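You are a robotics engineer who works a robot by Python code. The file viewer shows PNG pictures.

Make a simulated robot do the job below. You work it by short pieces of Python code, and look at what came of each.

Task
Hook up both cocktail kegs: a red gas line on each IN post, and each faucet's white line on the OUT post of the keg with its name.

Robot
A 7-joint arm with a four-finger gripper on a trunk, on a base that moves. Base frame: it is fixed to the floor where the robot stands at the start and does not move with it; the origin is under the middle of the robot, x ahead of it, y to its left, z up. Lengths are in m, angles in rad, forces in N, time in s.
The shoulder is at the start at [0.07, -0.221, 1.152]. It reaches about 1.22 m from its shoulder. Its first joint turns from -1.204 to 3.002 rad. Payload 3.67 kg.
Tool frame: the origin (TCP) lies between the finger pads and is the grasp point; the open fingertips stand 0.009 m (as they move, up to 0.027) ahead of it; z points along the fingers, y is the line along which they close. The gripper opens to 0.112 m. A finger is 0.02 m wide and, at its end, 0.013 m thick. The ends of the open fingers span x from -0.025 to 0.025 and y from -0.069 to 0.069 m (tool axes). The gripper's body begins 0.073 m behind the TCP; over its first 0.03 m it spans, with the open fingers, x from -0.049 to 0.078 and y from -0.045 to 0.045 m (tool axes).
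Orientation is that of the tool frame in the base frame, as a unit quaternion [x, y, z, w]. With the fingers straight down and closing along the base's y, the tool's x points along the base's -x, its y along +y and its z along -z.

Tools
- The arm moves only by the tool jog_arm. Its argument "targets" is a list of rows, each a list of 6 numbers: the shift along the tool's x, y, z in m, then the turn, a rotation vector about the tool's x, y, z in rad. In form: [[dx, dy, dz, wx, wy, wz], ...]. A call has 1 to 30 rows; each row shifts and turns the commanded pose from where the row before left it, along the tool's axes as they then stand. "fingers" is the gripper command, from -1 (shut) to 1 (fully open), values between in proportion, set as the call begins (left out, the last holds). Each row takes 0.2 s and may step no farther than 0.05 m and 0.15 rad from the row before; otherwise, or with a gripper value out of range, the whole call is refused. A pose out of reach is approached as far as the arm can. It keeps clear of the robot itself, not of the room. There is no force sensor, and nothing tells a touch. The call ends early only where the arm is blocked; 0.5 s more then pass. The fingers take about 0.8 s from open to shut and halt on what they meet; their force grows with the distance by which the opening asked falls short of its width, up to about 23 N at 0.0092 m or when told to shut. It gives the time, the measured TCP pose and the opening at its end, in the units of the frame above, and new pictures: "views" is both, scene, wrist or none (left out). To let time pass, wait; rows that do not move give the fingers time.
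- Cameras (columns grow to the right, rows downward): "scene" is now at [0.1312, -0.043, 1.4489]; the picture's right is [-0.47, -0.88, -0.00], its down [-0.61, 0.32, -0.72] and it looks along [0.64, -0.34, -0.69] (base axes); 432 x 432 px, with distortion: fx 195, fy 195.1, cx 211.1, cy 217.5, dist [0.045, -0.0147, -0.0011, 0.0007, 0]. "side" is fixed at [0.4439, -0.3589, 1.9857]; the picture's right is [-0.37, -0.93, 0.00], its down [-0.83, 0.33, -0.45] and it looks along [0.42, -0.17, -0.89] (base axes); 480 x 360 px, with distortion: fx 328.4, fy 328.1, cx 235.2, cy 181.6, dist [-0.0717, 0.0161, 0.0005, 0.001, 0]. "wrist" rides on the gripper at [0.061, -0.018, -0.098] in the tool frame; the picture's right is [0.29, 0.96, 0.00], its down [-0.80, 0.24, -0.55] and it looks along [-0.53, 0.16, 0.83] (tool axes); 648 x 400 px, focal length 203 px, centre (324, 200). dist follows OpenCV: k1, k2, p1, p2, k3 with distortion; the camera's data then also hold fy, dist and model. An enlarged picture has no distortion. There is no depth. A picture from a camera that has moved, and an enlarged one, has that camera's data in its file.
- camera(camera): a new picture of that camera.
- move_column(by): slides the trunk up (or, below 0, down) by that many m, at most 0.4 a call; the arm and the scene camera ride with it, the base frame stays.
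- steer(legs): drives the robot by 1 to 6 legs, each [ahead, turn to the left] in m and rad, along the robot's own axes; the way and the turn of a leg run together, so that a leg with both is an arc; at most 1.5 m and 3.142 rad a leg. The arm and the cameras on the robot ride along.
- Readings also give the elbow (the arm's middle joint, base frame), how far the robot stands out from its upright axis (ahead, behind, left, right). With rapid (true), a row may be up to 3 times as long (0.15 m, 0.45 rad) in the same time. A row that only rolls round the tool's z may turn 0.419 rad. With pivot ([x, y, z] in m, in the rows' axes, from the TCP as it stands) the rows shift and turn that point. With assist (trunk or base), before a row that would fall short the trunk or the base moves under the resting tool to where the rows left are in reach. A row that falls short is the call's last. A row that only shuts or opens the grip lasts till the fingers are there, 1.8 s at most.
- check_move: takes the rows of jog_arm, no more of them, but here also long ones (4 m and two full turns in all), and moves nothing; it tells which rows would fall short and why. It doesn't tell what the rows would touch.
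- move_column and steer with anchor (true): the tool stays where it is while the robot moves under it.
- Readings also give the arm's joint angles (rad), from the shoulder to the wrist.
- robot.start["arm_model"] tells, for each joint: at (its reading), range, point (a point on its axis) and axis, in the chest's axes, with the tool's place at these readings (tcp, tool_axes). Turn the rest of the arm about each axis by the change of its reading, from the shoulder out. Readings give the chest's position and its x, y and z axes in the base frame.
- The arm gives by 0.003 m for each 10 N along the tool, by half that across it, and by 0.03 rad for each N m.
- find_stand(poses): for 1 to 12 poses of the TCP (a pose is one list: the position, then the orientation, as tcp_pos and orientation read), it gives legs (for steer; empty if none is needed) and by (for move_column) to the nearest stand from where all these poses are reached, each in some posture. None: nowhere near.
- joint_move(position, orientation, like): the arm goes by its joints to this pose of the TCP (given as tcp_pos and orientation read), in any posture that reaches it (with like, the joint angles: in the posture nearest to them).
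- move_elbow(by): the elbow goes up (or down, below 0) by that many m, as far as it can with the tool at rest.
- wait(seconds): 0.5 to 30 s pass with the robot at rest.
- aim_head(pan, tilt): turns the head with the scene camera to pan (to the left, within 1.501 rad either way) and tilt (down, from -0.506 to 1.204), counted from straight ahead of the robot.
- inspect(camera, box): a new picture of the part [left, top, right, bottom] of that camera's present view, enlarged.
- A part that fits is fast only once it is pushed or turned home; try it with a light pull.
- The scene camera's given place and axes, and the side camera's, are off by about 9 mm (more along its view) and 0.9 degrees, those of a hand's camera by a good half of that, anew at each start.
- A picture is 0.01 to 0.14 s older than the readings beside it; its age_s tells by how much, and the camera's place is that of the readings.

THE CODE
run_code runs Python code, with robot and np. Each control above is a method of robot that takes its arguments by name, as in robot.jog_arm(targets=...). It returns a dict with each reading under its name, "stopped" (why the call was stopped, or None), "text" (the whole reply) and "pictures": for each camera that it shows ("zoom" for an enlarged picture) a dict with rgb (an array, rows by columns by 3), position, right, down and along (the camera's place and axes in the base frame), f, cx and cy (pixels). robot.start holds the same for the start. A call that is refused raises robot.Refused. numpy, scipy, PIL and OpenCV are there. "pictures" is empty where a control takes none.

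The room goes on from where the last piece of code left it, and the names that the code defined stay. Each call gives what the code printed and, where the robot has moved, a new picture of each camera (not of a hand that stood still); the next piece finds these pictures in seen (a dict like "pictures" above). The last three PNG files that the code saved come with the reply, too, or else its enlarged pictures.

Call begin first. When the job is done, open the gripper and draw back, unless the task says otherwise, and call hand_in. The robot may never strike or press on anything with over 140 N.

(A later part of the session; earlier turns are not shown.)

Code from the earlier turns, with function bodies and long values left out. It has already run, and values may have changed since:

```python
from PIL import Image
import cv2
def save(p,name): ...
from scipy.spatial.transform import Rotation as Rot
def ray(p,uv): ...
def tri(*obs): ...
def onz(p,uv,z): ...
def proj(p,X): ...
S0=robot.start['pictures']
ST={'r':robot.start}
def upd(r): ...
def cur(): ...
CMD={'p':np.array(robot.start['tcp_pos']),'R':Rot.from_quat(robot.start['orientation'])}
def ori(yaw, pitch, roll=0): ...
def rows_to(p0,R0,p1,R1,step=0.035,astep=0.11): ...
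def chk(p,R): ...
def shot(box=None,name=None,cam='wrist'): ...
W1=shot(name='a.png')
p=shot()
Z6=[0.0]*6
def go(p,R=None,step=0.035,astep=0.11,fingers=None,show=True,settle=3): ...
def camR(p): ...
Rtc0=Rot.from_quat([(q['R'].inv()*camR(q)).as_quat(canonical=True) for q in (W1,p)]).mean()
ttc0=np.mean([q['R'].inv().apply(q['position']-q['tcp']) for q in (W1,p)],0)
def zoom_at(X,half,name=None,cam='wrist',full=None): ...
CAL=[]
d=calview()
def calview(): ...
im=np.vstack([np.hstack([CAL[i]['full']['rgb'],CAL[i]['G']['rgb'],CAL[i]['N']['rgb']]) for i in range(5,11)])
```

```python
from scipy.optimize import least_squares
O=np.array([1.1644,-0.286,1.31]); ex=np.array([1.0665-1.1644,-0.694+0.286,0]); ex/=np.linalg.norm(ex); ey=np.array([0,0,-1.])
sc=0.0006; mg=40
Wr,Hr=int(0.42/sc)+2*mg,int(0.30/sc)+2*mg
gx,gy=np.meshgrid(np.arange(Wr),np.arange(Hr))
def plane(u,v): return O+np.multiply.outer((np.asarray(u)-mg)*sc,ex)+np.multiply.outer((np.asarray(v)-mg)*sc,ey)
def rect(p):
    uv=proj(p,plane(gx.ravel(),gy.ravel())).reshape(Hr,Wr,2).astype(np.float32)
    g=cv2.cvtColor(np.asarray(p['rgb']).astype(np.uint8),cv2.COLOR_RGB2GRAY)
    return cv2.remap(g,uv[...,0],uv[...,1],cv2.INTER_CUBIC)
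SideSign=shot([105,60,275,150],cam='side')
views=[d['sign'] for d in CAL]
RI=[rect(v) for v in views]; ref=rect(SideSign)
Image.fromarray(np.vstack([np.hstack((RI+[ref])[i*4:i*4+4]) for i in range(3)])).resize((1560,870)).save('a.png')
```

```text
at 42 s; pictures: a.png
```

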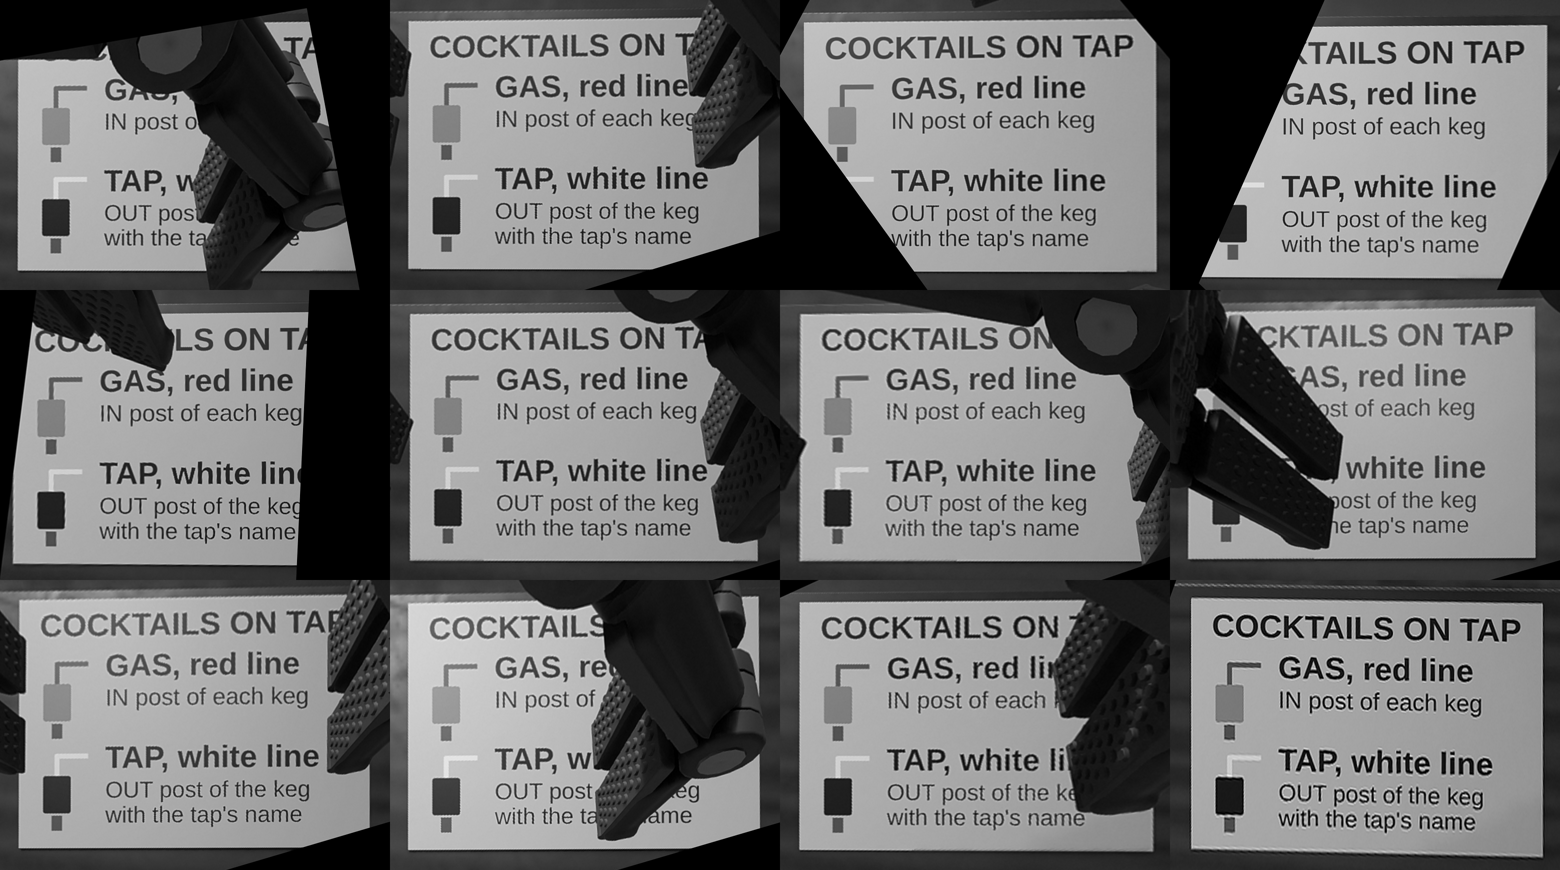

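```python
refb=cv2.GaussianBlur(ref,(0,0),1.2)
pts=cv2.goodFeaturesToTrack(refb,150,0.05,25,blockSize=15)[:,0].astype(int)
h=24;s=28
pts=[q for q in pts if h+s<q[0]<Wr-h-s and h+s<q[1]<Hr-h-s]
def match(img,q):
    T=refb[q[1]-h:q[1]+h+1,q[0]-h:q[0]+h+1]; S=cv2.GaussianBlur(img,(0,0),1.2)[q[1]-h-s:q[1]+h+s+1,q[0]-h-s:q[0]+h+s+1]
    m=cv2.matchTemplate(S,T,cv2.TM_CCOEFF_NORMED); j,i=np.unravel_index(m.argmax(),m.shape)
    if m[j,i]<0.88 or i in(0,2*s) or j in(0,2*s): return None
    dx=0.5*(m[j,i-1]-m[j,i+1])/(m[j,i-1]-2*m[j,i]+m[j,i+1]); dy=0.5*(m[j-1,i]-m[j+1,i])/(m[j-1,i]-2*m[j,i]+m[j+1,i])
    return q[0]+i-s+dx,q[1]+j-s+dy
OBS=[]
for vi,(v,img) in enumerate(zip(views,RI)):
    o=[(k,match(img,q)) for k,q in enumerate(pts)]; o=[x for x in o if x[1]]
    A=np.float32([pts[k] for k,_ in o]);B=np.float32([m for _,m in o])
    Hm,inl=cv2.findHomography(A,B,cv2.RANSAC,1.0)
    print(vi,len(o),inl.sum(),end='; ')
    for (k,m),ok in zip(o,inl.ravel()):
        if ok: OBS.append((vi,k,*proj(v,plane(*m))[0]))
OBS=np.array(OBS)
def corr(p,x):
    # correction in the camera's own axes
    Rc=camR(p); R2=(Rc*Rot.from_rotvec(x[3:6])).as_matrix()
    q=dict(p); q['position']=np.array(p['position'])+Rc.apply(x[:3]); q['right'],q['down'],q['along']=R2.T
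    if len(x)>6: q['f']=p['f']*(1+x[6])
    return q
P=np.array(pts,float)
def signpts(y):
    # homography of ref pixel -> plane coordinates, vertical plane with yaw, offset
    Hm=np.eye(3)+np.array([[y[0],y[1],y[2]*500],[y[3],y[4],y[5]*500],[y[6]/500,y[7]/500,0]])
    q=np.c_[P,np.ones(len(P))]@Hm.T; q=q[:,:2]/q[:,2:]
    X=plane(q[:,0],q[:,1]); n=np.cross(ex,ey)
    return X+np.outer(y[8]+y[9]*(X-O)@ex+y[10]*(X-O)@ey,n)
def res(x,usef=False):
    X=signpts(x[7:18]); out=[]
    for vi,v in enumerate(views):
        o=OBS[OBS[:,0]==vi]
        out.append((proj(corr(v,x[:7] if usef else x[:6]),X[o[:,1].astype(int)])-o[:,2:]).ravel())
    return np.concatenate(out)
for usef in (True,False):
    sol=least_squares(res,np.zeros(18),args=(usef,),x_scale=0.01)
    print('\n',sol.x[:3]*1000,np.degrees(sol.x[3:6]),sol.x[6],sol.x[15:],np.sqrt(np.mean(sol.fun**2)))
HE=sol.x[:6].copy()
rr=sol.fun.reshape(-1,2)
for vi in range(len(views)): print(vi,rr[OBS[:,0]==vi].mean(0),rr[OBS[:,0]==vi].std(0))
```

```text
0 37 37; 1 105 105; 2 105 105; 3 92 92; 4 90 90; 5 106 106; 6 103 102; 7 71 71; 8 111 111; 9 65 65; 10 94 93; 
 [  0.6787  -7.248  -11.0669] [-0.443   0.0111 -0.0928] 0.008940537593828969 [-0.002  -0.0203  0.002 ] 0.5022593907066153

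 [ 0.6702 -6.1067 -7.992 ] [-0.2999  0.0179 -0.1034] -0.0453866128476388 [-0.0023 -0.0201  0.0017] 0.5133185656041734
0 [-0.7699 -0.2596] [0.2719 0.2458]
1 [ 0.0375 -0.4081] [0.2507 0.1957]
2 [-0.1272  0.1619] [0.1509 0.2262]
3 [-0.351  0.012] [0.1378 0.1469]
4 [-0.2018 -0.4325] [0.1506 0.1615]
5 [0.1894 0.3414] [0.0922 0.1692]
6 [0.7267 0.3824] [0.345  0.2531]
7 [-1.557  -0.1301] [0.1539 0.2003]
8 [0.8812 0.1084] [0.1199 0.1768]
9 [-0.1984  0.2666] [0.114  0.1391]
10 [ 0.3767 -0.1341] [0.0992 0.1472]
at 42 s; pictures: none, as the robot has not moved
```

```python
def C(p): return corr(p,HE)
def virt(p,X,mmpx=0.2,size=(300,360),up=(0,0,1),gain=1.0):
    o=np.array(p['position']); a=np.array(X)-o; d=np.linalg.norm(a); a/=d
    r=np.cross(a,up); r/=np.linalg.norm(r); dn=np.cross(a,r)
    q={'position':o,'right':r,'down':dn,'along':a,'f':d/(mmpx*1e-3),'cx':size[0]/2,'cy':size[1]/2}
    u,v=np.meshgrid(np.arange(size[0]),np.arange(size[1]))
    D=a+np.multiply.outer((u.ravel()-q['cx'])/q['f'],r)+np.multiply.outer((v.ravel()-q['cy'])/q['f'],dn)
    uv=proj(p,o+D).reshape(size[1],size[0],2).astype(np.float32)
    im=cv2.remap(np.asarray(p['rgb']).astype(np.uint8),uv[...,0],uv[...,1],cv2.INTER_CUBIC)
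    if gain!=1: im=(255*(im/255.)**(1/gain)).astype(np.uint8)
    q['rgb']=im; return q
def circ(c,ax,r,n=48):
    ax=np.array(ax,float); ax/=np.linalg.norm(ax); a=np.cross(ax,[0.3,0.5,0.81]); a/=np.linalg.norm(a); b=np.cross(ax,a); t=np.linspace(0,2*np.pi,n+1)
    return np.array(c)+r*(np.outer(np.cos(t),a)+np.outer(np.sin(t),b))
def draw(q,curves,col=(0,255,255),im=None):
    im=q['rgb'].copy() if im is None else im
    for c in curves:
        cv2.polylines(im,[np.round(proj(q,c)*16).astype(np.int32)],False,col,1,cv2.LINE_AA,4)
    return im
post={}
post['Gi']=tri((C(CAL[0]['G']),(434,383)),(C(CAL[5]['G']),((716-432)*1.5,188*1.5)),(C(CAL[10]['G']),((722-432)*1.5,(1508-1333)*1.5)))
post['Go']=tri((C(CAL[0]['G']),(121,286)),(C(CAL[5]['G']),((556-432)*1.5,133*1.5)),(C(CAL[10]['G']),((547-432)*1.5,(1491-1333)*1.5)))
post['Ni']=tri((C(CAL[6]['N']),((1186-864)*1.5,(477-267)*1.5)),(C(CAL[5]['N']),((1170-864)*1.5,158*1.5)),(C(CAL[10]['N']),((1101-864)*1.5,(1460-1333)*1.5)))
post['No']=tri((C(CAL[6]['N']),((964-864)*1.5,(401-267)*1.5)),(C(CAL[5]['N']),((979-864)*1.5,124*1.5)),(C(CAL[10]['N']),((1038-864)*1.5,(1474-1333)*1.5)))
print(post)
post={k:v[0] for k,v in post.items()}
def postsheet(k,idx):
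    ims=[];X=post[k]
    for i in idx:
        q=virt(C(CAL[i][k[0]]),X-[0,0,0.012],0.15,(260,360),gain=1.4)
        ims.append(draw(q,[circ(X,[0,0,1],0.005),np.array([X+[0,0,0.005],X-[0,0,0.04]]),circ(X-[0,0,0.012],[0,0,1],0.007)]))
    return np.hstack(ims)
Image.fromarray(np.vstack([postsheet('Gi',[0,5,6,8,9,10]),postsheet('Go',[0,5,6,8,9,10]),postsheet('Ni',[5,6,7,8,9,10]),postsheet('No',[0,5,6,7,8,10])])).save('a.png')
```

```text
{'Gi': (array([ 1.0032, -0.293 ,  0.952 ]), array([0.0012, 0.0009, 0.0003])), 'Go': (array([ 0.9796, -0.3901,  0.9522]), array([0.0012, 0.0014, 0.0004])), 'Ni': (array([ 0.9186, -0.5391,  0.9531]), array([0.0007, 0.0004, 0.0003])), 'No': (array([ 0.9215, -0.6383,  0.9528]), array([0.0005, 0.0013, 0.001 ]))}
at 42 s; pictures: a.png
```

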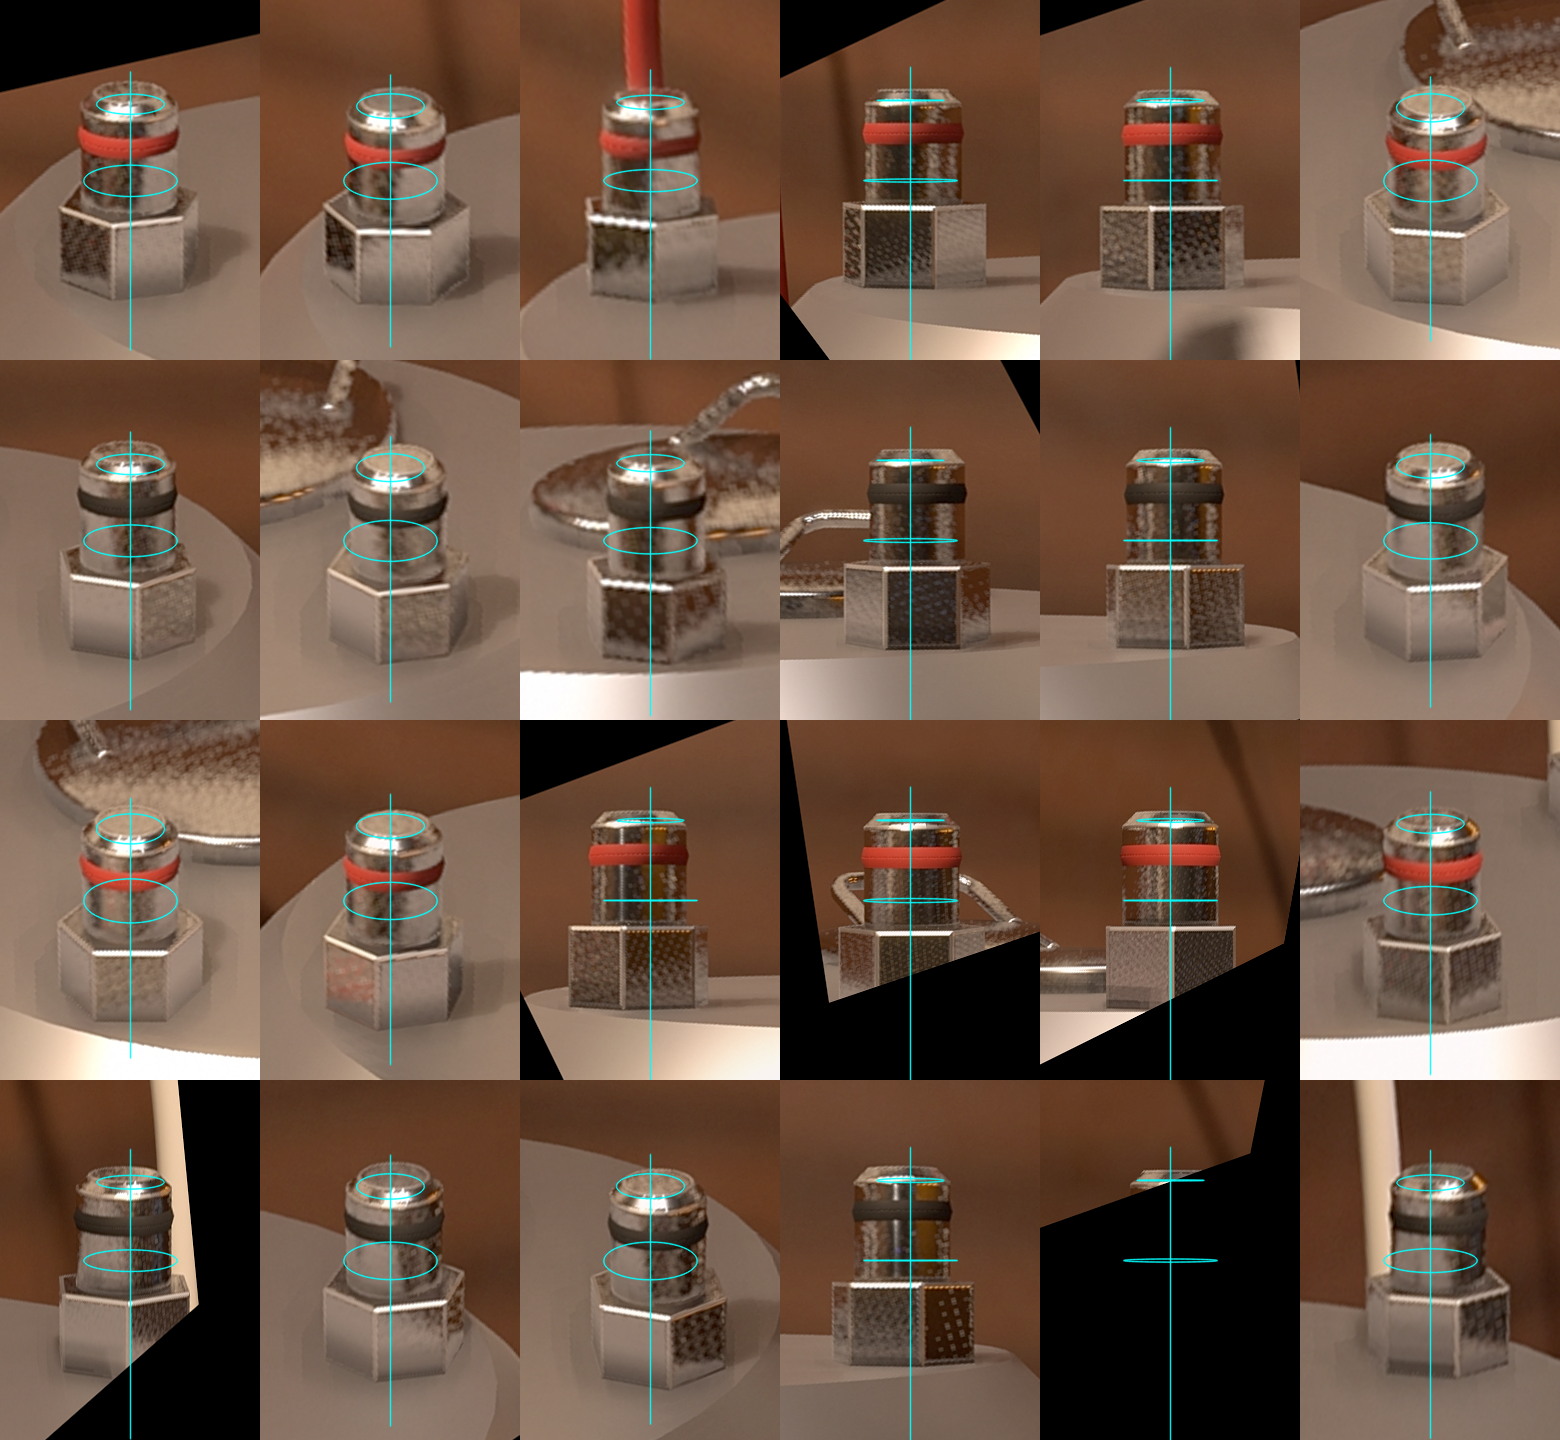

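```python
meas={'Gi':([0,5,6,8,9,10],[128,135,130,133,132,136]),'Go':([0,5,6,8,9,10],[127,138,136,137,134,136]),'Ni':([5,6,7,8,9,10],[130,133,119,131,130,133]),'No':([0,5,6,7,10],[124,134,138,122,140])}
for k,(idx,us) in meas.items():
    A=[];b=[]
    for i,u in zip(idx,us):
        q=virt(C(CAL[i][k[0]]),post[k]-[0,0,0.012],0.15,(260,360)); A.append(q['right'][:2]); b.append((u-130)*0.15e-3)
    d=np.linalg.lstsq(np.array(A),np.array(b),rcond=None)[0]; print(k,d*1000,(np.array(A)@d-b)*1000)
    post[k]=np.r_[post[k][:2]+d,0.954]
print(post)
c10=C(CAL[10]['full']); c5=C(CAL[5]['full']); c7=C(CAL[7]['full']);c8=C(CAL[8]['full'])
print('gas port2',tri((c10,(409,166)),(C(CAL[1]['full']),(473,148))))
print('gas port1',tri((c10,(458,178)),(C(CAL[1]['full']),(503,159))))
print('neg port',tri((c10,(189,115)),(C(CAL[1]['full']),(147,41))))
print('gim port',tri((c10,(153,107)),(c5,(52*1.5,57*1.5))))
print('gim spout',tri((c10,(85,122)),(c7,(39*1.5,(661-533)*1.5))))
go([0.70,-0.45,1.05],ori(-19,30))
go([0.52,-0.765,0.86],ori(-19,0))
V1=shot(); 
```

```text
Gi [-0.3295 -0.438 ] [ 0.7378 -0.4453  0.0887 -0.2421  0.1156 -0.3523]
Go [ 0.3252 -0.8066] [ 1.0753 -0.3762 -0.0543 -0.1916  0.0176 -0.6488]
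Ni [-0.5433  0.4004] [-0.0933 -0.9805  1.1332 -0.2144  0.2661 -0.074 ]
No [-0.4783  0.0983] [ 1.2779 -0.3442 -1.2349  1.2187 -1.0689]
{'Gi': array([ 1.0028, -0.2934,  0.954 ]), 'Go': array([ 0.9799, -0.3909,  0.954 ]), 'Ni': array([ 0.918 , -0.5387,  0.954 ]), 'No': array([ 0.921 , -0.6382,  0.954 ])}
gas port2 (array([ 1.152 , -0.2088,  1.0317]), array([0.002, 0.002]))
gas port1 (array([ 1.1846, -0.133 ,  1.0315]), array([0.002, 0.002]))
neg port (array([ 1.0332, -0.7501,  1.0288]), array([0.0005, 0.0005]))
gim port (array([ 1.0132, -0.9347,  1.021 ]), array([0.0054, 0.0054]))
gim spout (array([ 0.8832, -0.9052,  1.1126]), array([0.0008, 0.0008]))
at [ 0.7013 -0.4453  1.0515] err [1.3 4.7 1.5] aerr [ 0.16 -0.1   0.11] open 0.1117 q [ 2.773  0.942  0.241  2.089  1.47   0.887 -1.899]
at [ 0.5207 -0.7642  0.8528] err [ 0.7  0.8 -7.2] aerr [ 0.43 -0.19 -0.23] open 0.1117 q [ 2.918  1.054 -0.494  1.719  2.124  0.845 -2.951]
at 49 s; pictures: scene, wrist, side
```

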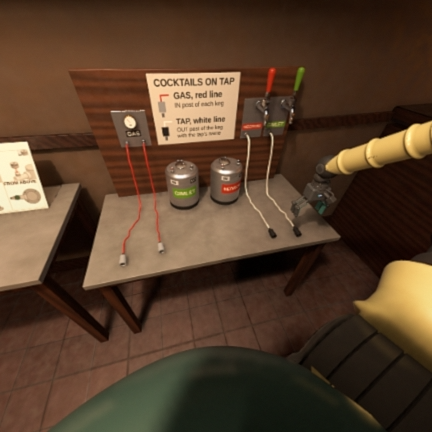

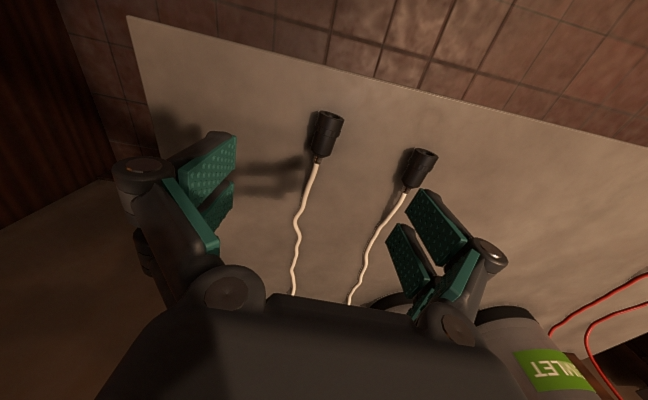

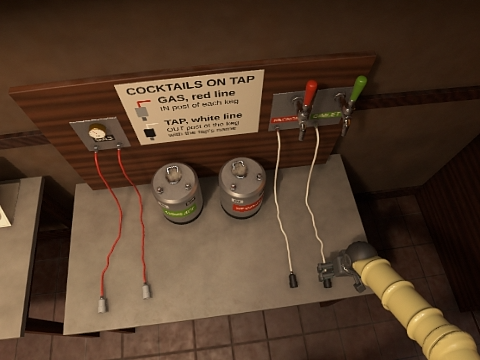

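```python
r=upd(robot.jog_arm(targets=[Z6]*3)); print(r['text'])
Va=shot([270,95,378,162],'a.png'); Va1=shot([365,135,473,202])
chk([0.53,-0.77,0.72],ori(-19,0))
chk([0.55,-0.70,0.82],ori(-19,0))
```

```text
t: 51.2
tcp_pos: [0.5194, -0.7592, 0.855]
orientation: [0.167, 0.986, 0.004, 0.001]
opening: 0.1117
joint angles: [2.922, 1.04, -0.496, 1.738, 2.121, 0.84, -2.936]
elbow: [0.1559, -0.6792, 1.3858]
joints allow a turn about the tool's z of: [6.283, 0.0]
trunk travel left (down, up): [-0.6, 0.24]
robot x, y, heading: [0.0017, -0.0008, -0.005]
stands out: [0.579, 0.28, 0.3, 0.842]
chest position: [0.0003, -0.007, 1.1507]
chest axes: [[1.0, 0.0, -0.0003], [0.0, 1.0, 0.0055], [0.0003, -0.0055, 1.0]]
head pan, tilt: [-0.485, 0.763]
every row is in reach
every row is in reach
at 51 s; pictures: scene, wrist, side, a.png
```

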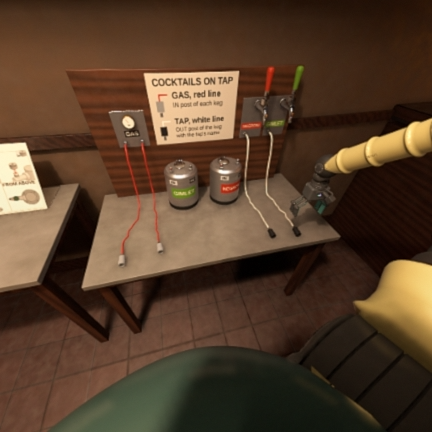

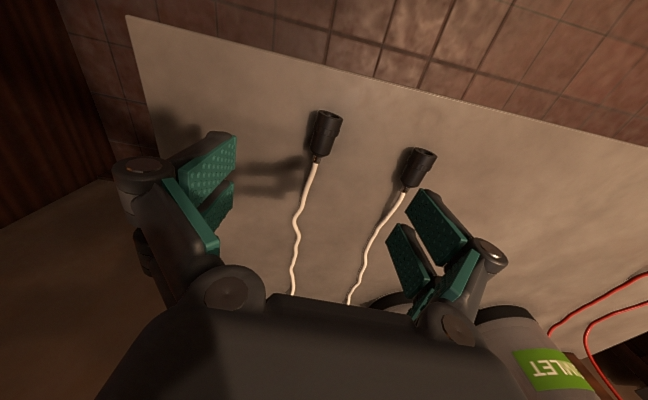

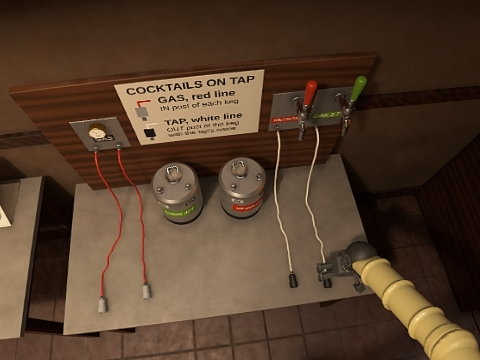

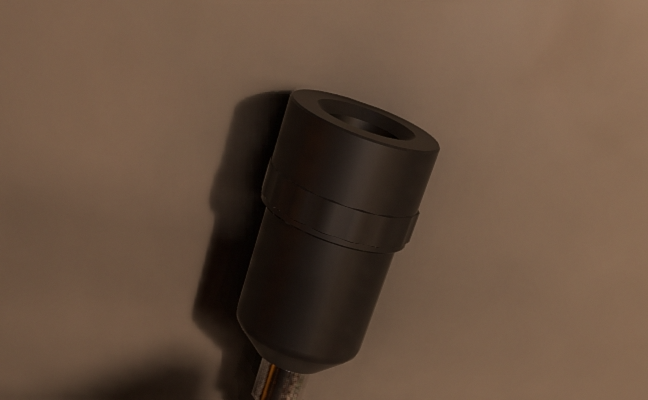

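```python
go([0.55,-0.69,0.82],ori(-19,0),settle=6)
w2c=np.array([0.535,-0.765,0.70]); w1c=np.array([0.58,-0.64,0.70])
Vb=zoom_at(w2c,54); Vb1=zoom_at(w1c,54)
go([0.50,-0.76,0.78],ori(-19,0),settle=6)
Vc=zoom_at(w2c,81); Vc1=zoom_at(w1c,81)
def gam(p,g=1.6): return (255*(np.asarray(p['rgb'])/255.)**(1/g)).astype(np.uint8)
Image.fromarray(np.vstack([np.hstack([gam(a),gam(b)]) for a,b in [(Va,Va1),(Vb,Vb1),(Vc,Vc1)]])).save('a.png')
```

```text
at [ 0.5468 -0.6859  0.8175] err [-3.2  4.1 -2.5] aerr [ 0.43 -0.19 -0.23] open 0.1117 q [ 2.737  1.021 -0.339  1.812  2.061  0.75  -2.765]
at [ 0.4965 -0.758   0.7743] err [-3.5  2.  -5.7] aerr [ 0.43 -0.19 -0.23] open 0.1117 q [ 2.815  1.114 -0.494  1.733  2.049  0.73  -2.906]
at 57 s; pictures: scene, wrist, side, a.png
```

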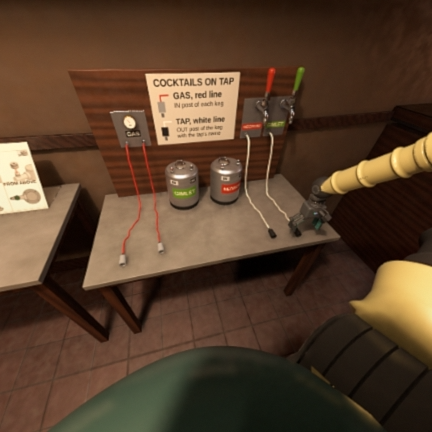

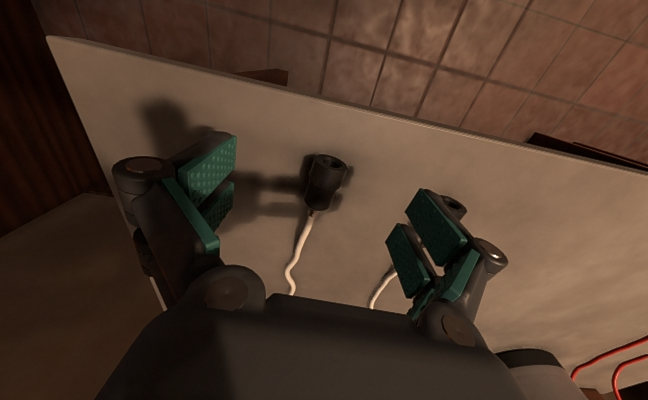

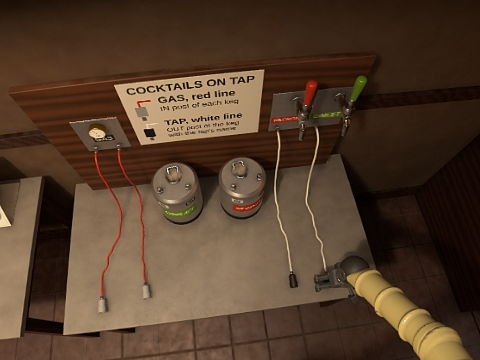

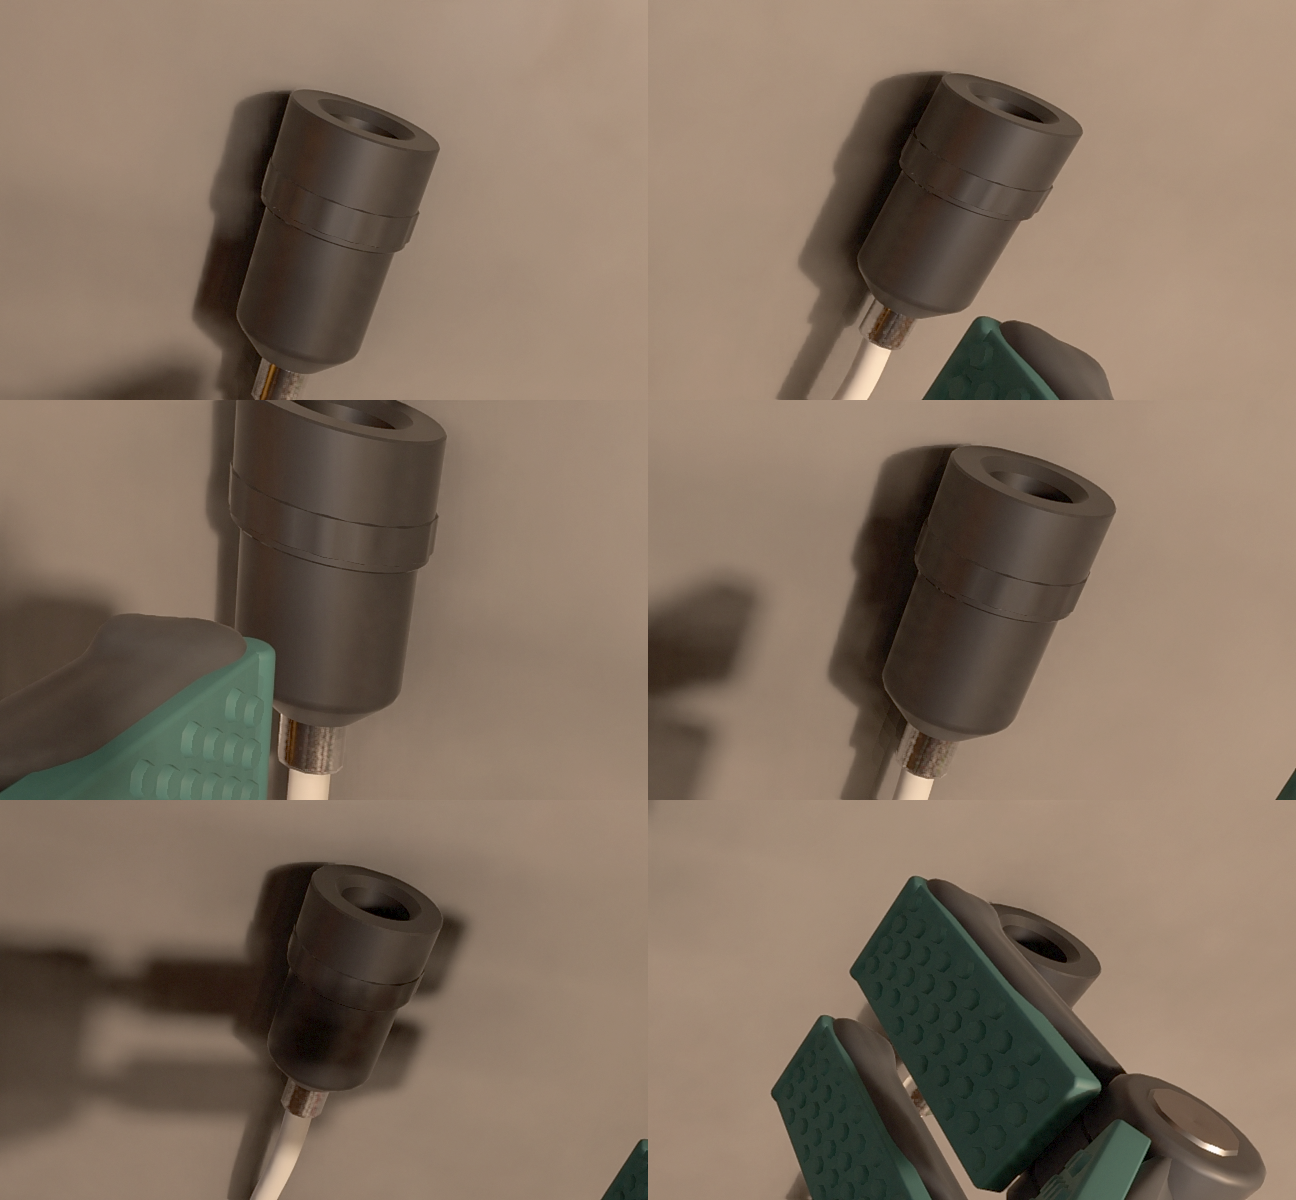

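```python
m2,e=tri((C(Va),(366,120)),(C(Vc),(377,100)));print(m2,e)
b2,e=tri((C(Vb),(309,364)),(C(Vc),(301,306)));print(b2,e,np.linalg.norm(b2-m2))
m1,e=tri((C(Va1),(364,102)),(C(Vb1),(385,81)));print(m1,e)
b1,e=tri((C(Va1),(235,338)),(C(Vb1),(273,368)));print(b1,e,np.linalg.norm(b1-m1))
PROF=[(0,0.0155),(0,0.0095),(0.015,0.016),(0.022,0.016),(0.047,0.0138),(0.054,0.005),(0.064,0.005)]
def model(m,ax,prof=None):
    ax=np.array(ax)/np.linalg.norm(ax)
    return [circ(m+s*ax,ax,r) for s,r in (prof or PROF)]
def ov(p,m,ax):
    q=C(p); return draw(q,model(m,ax),im=gam(p))
Image.fromarray(np.vstack([np.hstack([ov(a,m2,b2-m2),ov(b,m1,b1-m1)]) for a,b in [(Va,Va1),(Vb,Vb1),(Vc,Vc1)]])).save('a.png')
```

```text
[ 0.4951 -0.7513  0.7173] [0.0001 0.0001]
[ 0.554  -0.7716  0.7106] [0.0001 0.0001] 0.06265268989811121
[ 0.5475 -0.6301  0.7064] [0.0002 0.0002]
[ 0.6058 -0.6479  0.7082] [0.0005 0.0005] 0.06097946192954342
at 57 s; pictures: a.png
```

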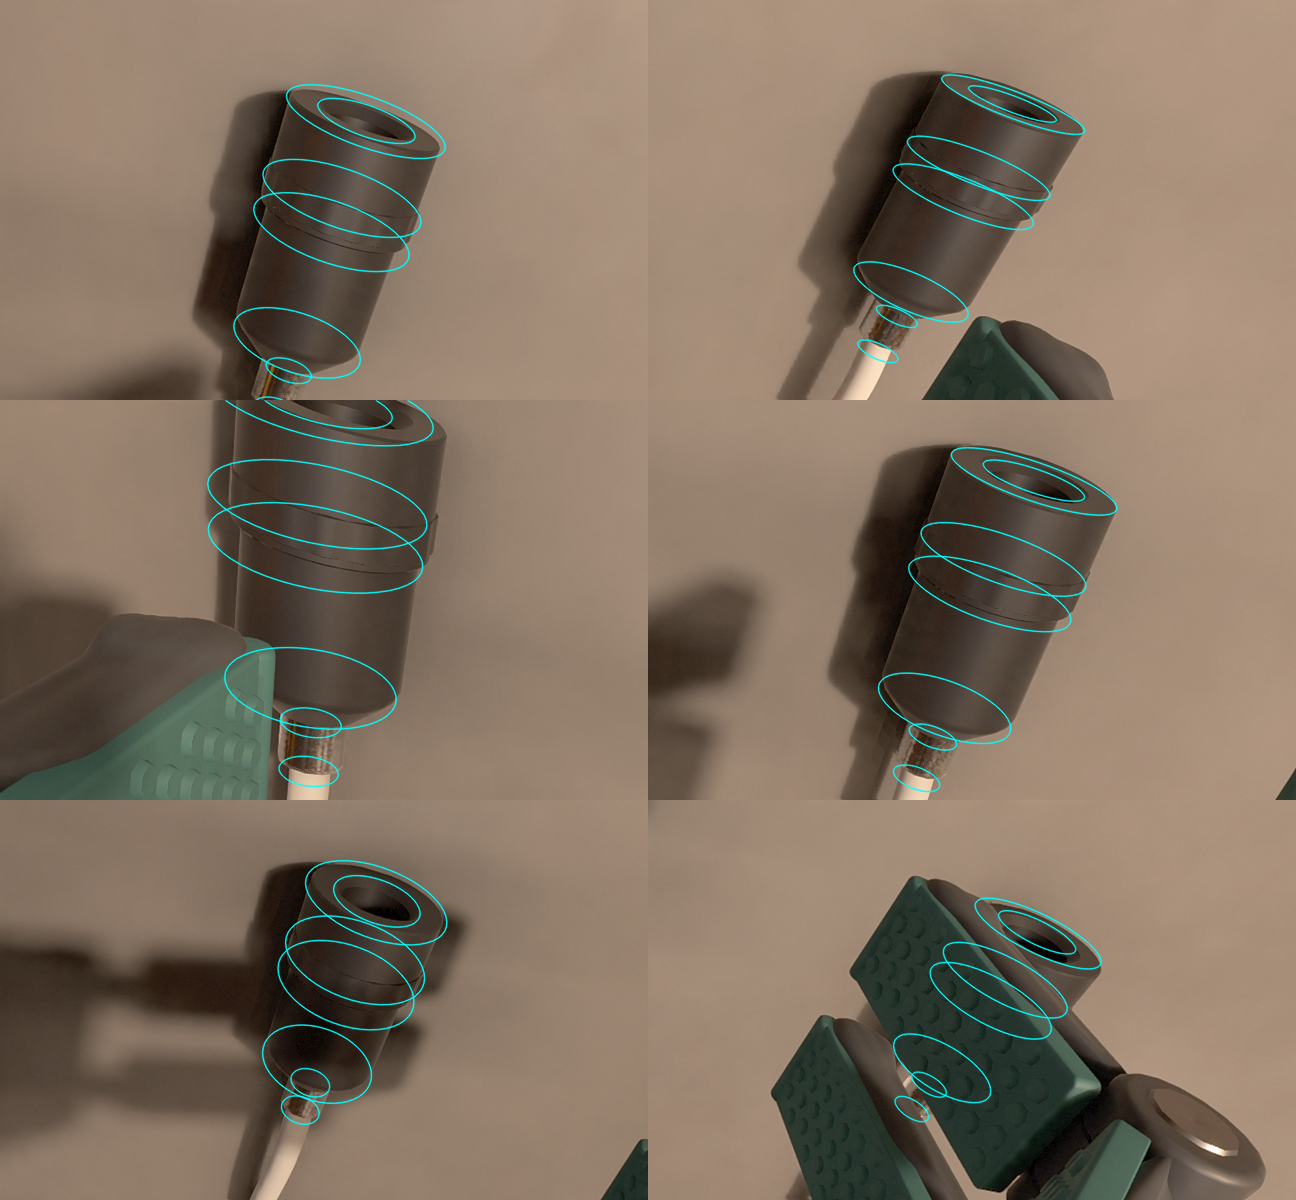

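```python
PROF=[(0,0.015),(0,0.0092),(0.014,0.0158),(0.021,0.0158),(0.044,0.0135),(0.050,0.0052),(0.061,0.0052)]
go([0.50,-0.795,0.77],ori(-19,0),settle=6); upd(robot.wait(seconds=1.0))
Vd=zoom_at([0.52,-0.76,0.71],81)
go([0.52,-0.725,0.77],ori(-19,0),settle=6); upd(robot.wait(seconds=1.0))
Ve=zoom_at([0.52,-0.76,0.71],81)
m2=onz(C(Vc),(377,100),0.709); b2=onz(C(Vc),(301,306),0.709)
Image.fromarray(np.vstack([np.hstack([gam(a),ov(a,m2,b2-m2)]) for a in [Vc,Vd,Ve]])).save('a.png')
print(m2,b2)
```

```text
at [ 0.4982 -0.7898  0.7667] err [-1.8  5.2 -3.3] aerr [ 0.43 -0.19 -0.23] open 0.1117 q [ 2.824  1.141 -0.496  1.681  2.049  0.756 -2.948]
at [ 0.5172 -0.7178  0.7669] err [-2.8  7.2 -3.1] aerr [ 0.43 -0.19 -0.11] open 0.1117 q [ 2.717  1.087 -0.394  1.782  2.007  0.698 -2.794]
[ 0.4987 -0.751   0.709 ] [ 0.5553 -0.7718  0.709 ]
at 64 s; pictures: scene, wrist, side, a.png
```

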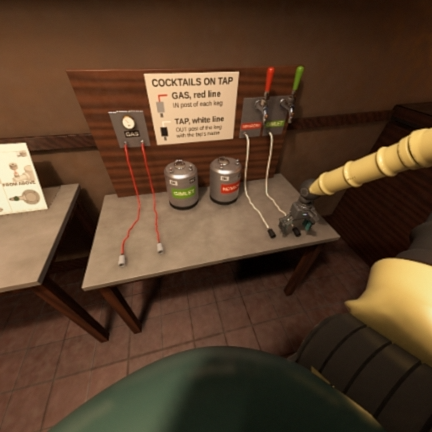

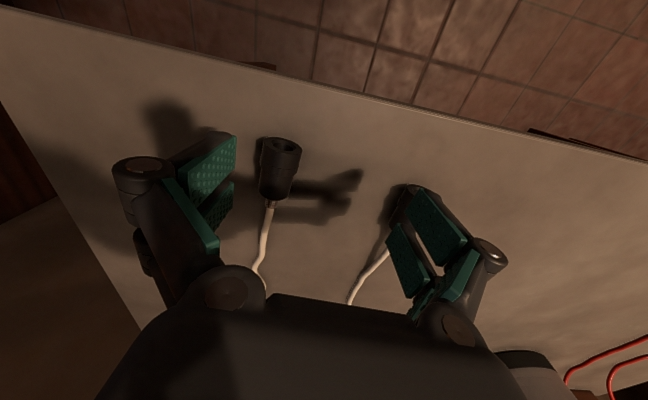

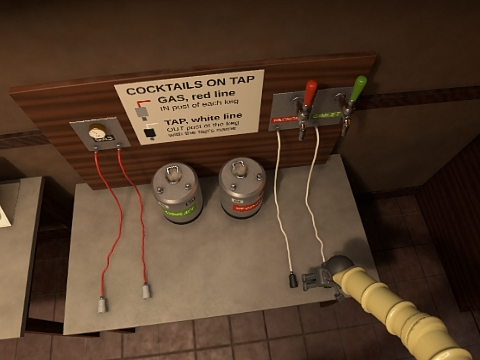

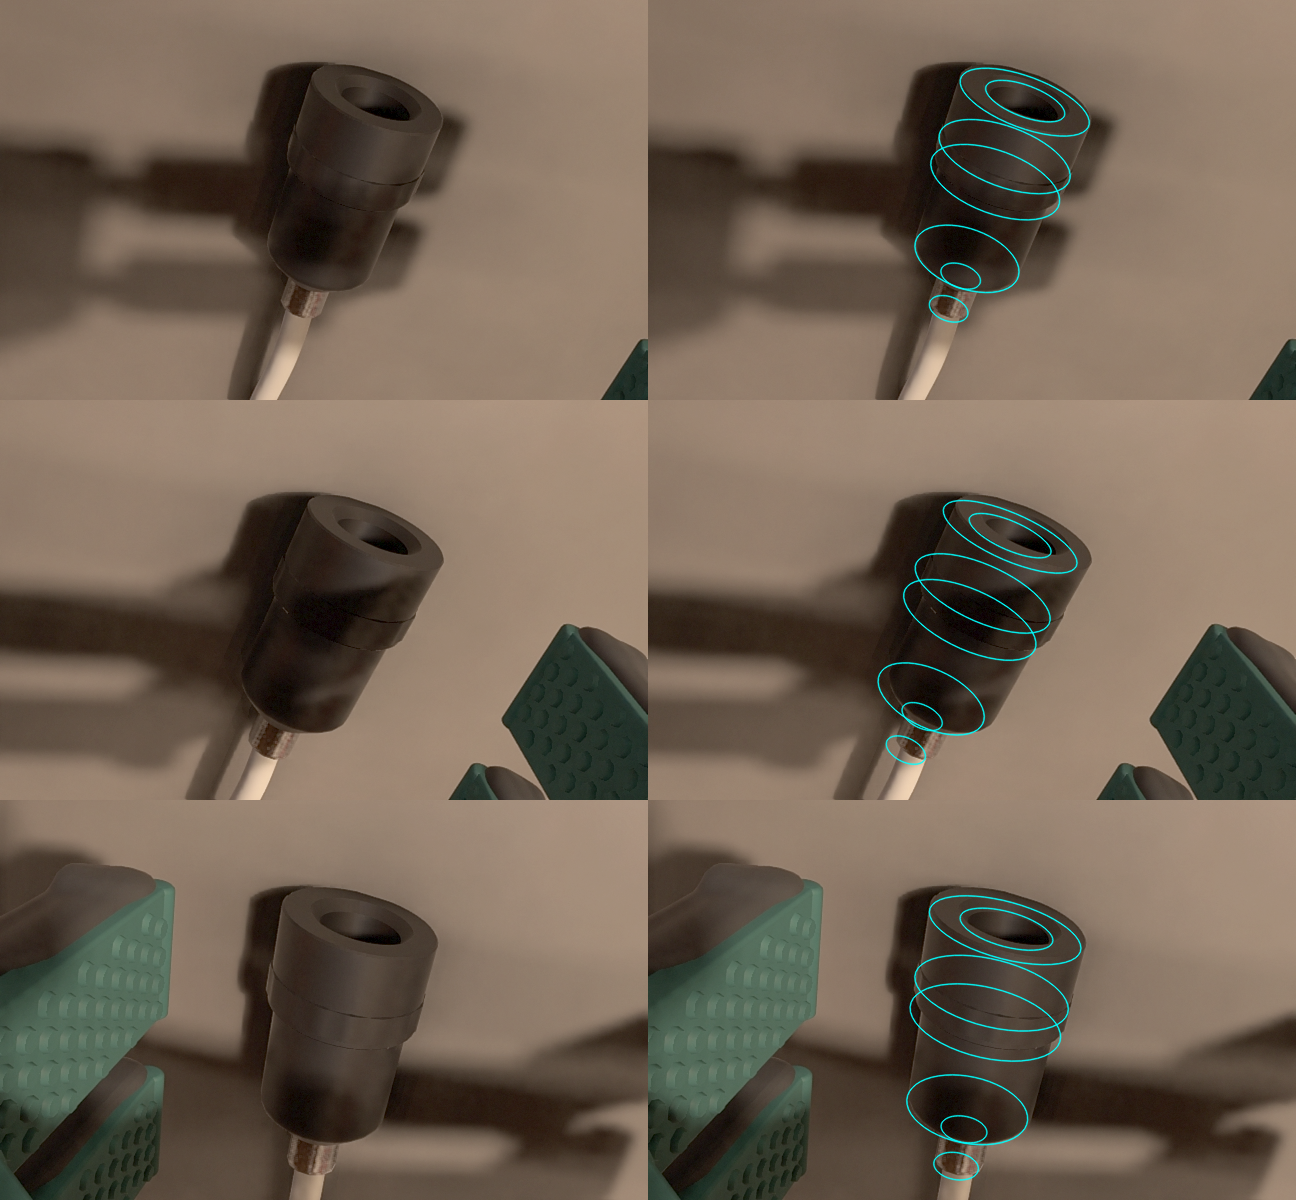

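```python
def st(r): print(r['t'],np.array(r['tcp_pos']),np.array(r['chest position']),np.array(r['chest axes'][2]),np.array(r['robot x, y, heading']),np.array(r['joint angles']))
st(ST['r'])
fs=[]
for i in range(6):
    r=upd(robot.wait(seconds=0.5)); st(r); f=shot([230,120,338,187]); fs.append(f)
for i in range(4):
    r=upd(robot.jog_arm(targets=[Z6]*2)); st(r); f=shot([230,120,338,187]); fs.append(f)
g=[cv2.cvtColor(np.asarray(f['rgb']),cv2.COLOR_RGB2GRAY).astype(np.float32)[:,150:] for f in fs]
for f,a in zip(fs,g): print(np.round(cv2.phaseCorrelate(g[0],a,cv2.createHanningWindow(a.shape[::-1],cv2.CV_32F))[0],1),proj(C(f),m2)[0]-proj(C(fs[0]),m2)[0])
```

```text
64.3 [ 0.5189 -0.7212  0.7659] [-0.0002 -0.0078  1.1533] [ 0.0002 -0.0068  1.    ] [ 0.0017 -0.0008 -0.005 ] [ 2.717  1.087 -0.394  1.782  2.007  0.7   -2.794]
64.8 [ 0.5194 -0.7186  0.7665] [ 0.0004 -0.0058  1.1525] [ 0.0002 -0.0054  1.    ] [ 0.0017 -0.0008 -0.005 ] [ 2.719  1.086 -0.394  1.784  2.007  0.7   -2.793]
65.3 [ 0.5182 -0.7174  0.7666] [-0.0008 -0.0013  1.1526] [ 0.0002 -0.0011  1.    ] [ 0.0017 -0.0008 -0.005 ] [ 2.716  1.094 -0.393  1.775  2.009  0.703 -2.803]
65.8 [ 0.5176 -0.7198  0.7649] [ 0.0007 -0.0027  1.1526] [ 0.0002 -0.0025  1.    ] [ 0.0017 -0.0008 -0.005 ] [ 2.716  1.096 -0.391  1.773  2.011  0.703 -2.805]
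66.3 [ 0.5179 -0.7195  0.7645] [-0.0005 -0.0063  1.1515] [ 0.0002 -0.0051  1.    ] [ 0.0017 -0.0008 -0.005 ] [ 2.717  1.089 -0.393  1.78   2.007  0.7   -2.796]
66.9 [ 0.5185 -0.7193  0.7657] [ 0.0004 -0.0047  1.1513] [ 0.0002 -0.0042  1.    ] [ 0.0017 -0.0008 -0.005 ] [ 2.717  1.089 -0.394  1.78   2.007  0.7   -2.796]
67.4 [ 0.5185 -0.7191  0.7655] [ 0.001 -0.002  1.153] [ 0.0002 -0.0017  1.    ] [ 0.0017 -0.0008 -0.005 ] [ 2.716  1.094 -0.393  1.775  2.009  0.703 -2.803]
68.4 [ 0.5181 -0.7196  0.7653] [-0.0005 -0.0033  1.1526] [ 0.0002 -0.003   1.    ] [ 0.0017 -0.0008 -0.005 ] [ 2.719  1.093 -0.394  1.777  2.009  0.703 -2.801]
68.9 [ 0.5182 -0.7193  0.7658] [-0.0004 -0.0041  1.1521] [ 0.0002 -0.0041  1.    ] [ 0.0017 -0.0008 -0.005 ] [ 2.719  1.089 -0.394  1.78   2.009  0.702 -2.798]
70.0 [ 0.5185 -0.7193  0.7655] [ 0.0005 -0.0017  1.1525] [ 0.0002 -0.0017  1.    ] [ 0.0017 -0.0008 -0.005 ] [ 2.717  1.094 -0.393  1.773  2.009  0.703 -2.805]
71.1 [ 0.5174 -0.7201  0.7666] [ 0.0004 -0.0043  1.152 ] [ 0.0002 -0.0036  1.    ] [ 0.0017 -0.0008 -0.005 ] [ 2.721  1.091 -0.396  1.778  2.009  0.703 -2.8  ]
[-0. -0.] [0. 0.]
[-8.9  1.7] [-5.1628 -3.9606]
[2.1 6.6] [ 7.4584 10.7746]
[2.7 5.8] [ 6.9296 14.0853]
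[-2.5  3. ] [ 6.6709 10.223 ]
[-5.6  2.9] [ 4.8116 10.7249]
[0.5 6.8] [4.7015 9.5083]
[-0.8  4.6] [4.258  7.4567]
[-2.5  2.8] [3.5185 6.0659]
[1.7 4.9] [6.9819 7.5387]
at 71 s; pictures: scene, wrist, side, 133_zoom.png, 135_zoom.png, 137_zoom.png
```

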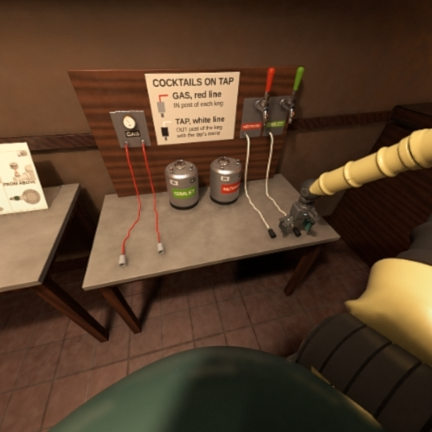

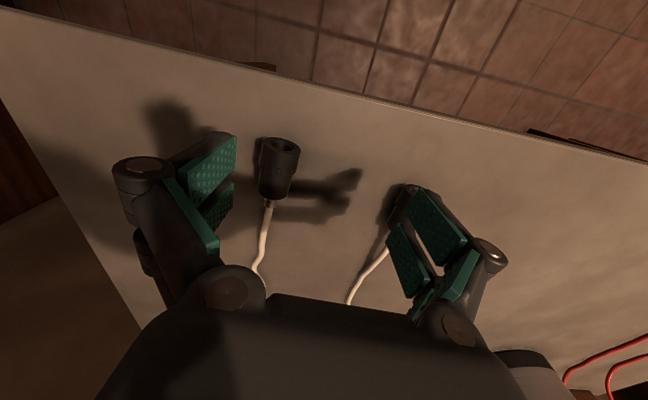

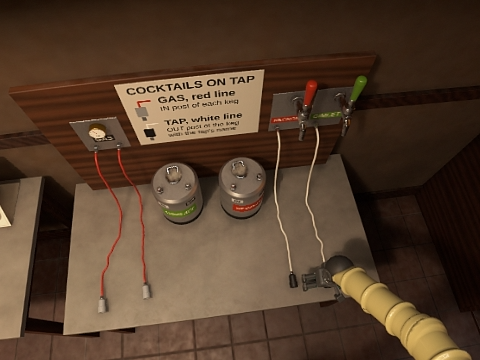

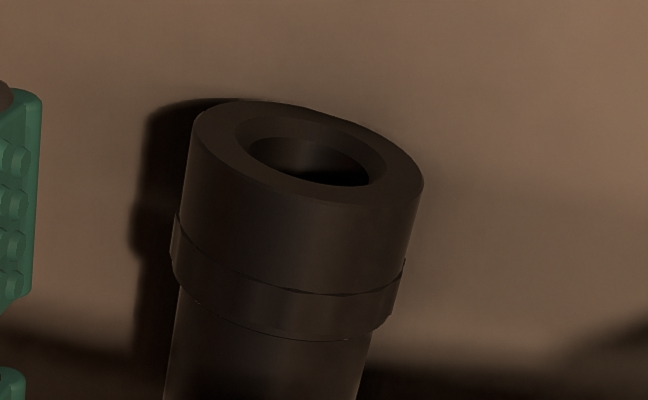

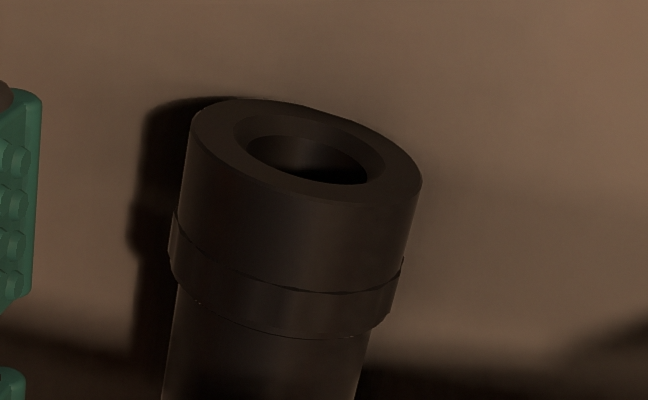

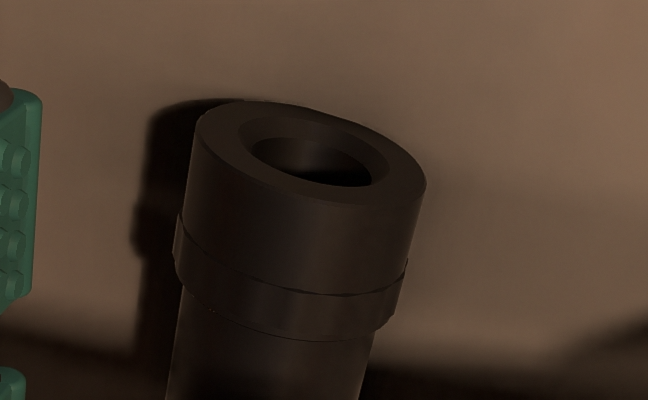

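```python
def toolR(p): return camR(p)*Rtc0.inv()
CMD['p']=np.mean([f['tcp'] for f in fs[2:]],0); CMD['R']=Rot.from_quat([toolR(f).as_quat() for f in fs[2:]]).mean()
m2,e=tri((C(Vc),(377,100)),(C(Vd),(375,135)),(C(Ve),(360,126)));print(m2,e)
b2,e=tri((C(Vc),(301,306)),(C(Vd),(270,349)),(C(Ve),(311,363)),(C(Vb),(309,364)));print(b2,e,np.linalg.norm(b2-m2))
ax=(b2-m2); yaw=np.degrees(np.arctan2(ax[1],ax[0])); print(yaw)
axh=np.array([np.cos(np.radians(yaw)),np.sin(np.radians(yaw)),0])
g=m2+0.026*axh
go([g[0],g[1],0.755],ori(yaw,0),fingers=0.1,settle=8); upd(robot.wait(seconds=2.0)); print(ST['r']['opening'],cur()[0])
Vf=zoom_at(g,108)
Image.fromarray(np.hstack([gam(Vf),ov(Vf,m2,b2-m2)])).save('a.png')
```

```text
[ 0.4965 -0.7501  0.7142] [0.0011 0.0006 0.0005]
[ 0.5526 -0.7703  0.713 ] [0.0012 0.0009 0.0004 0.0004] 0.05965045766767144
-19.82265810453678
at [ 0.5213 -0.7595  0.7544] err [ 0.3661 -0.6141 -0.6   ] aerr [ 0.47  0.03 -0.21] open 0.061 q [ 2.704  1.147 -0.372  1.688  2.012  0.745 -2.857]
0.061 [ 0.5213 -0.7582  0.7549]
at 76 s; pictures: scene, wrist, side, a.png
```

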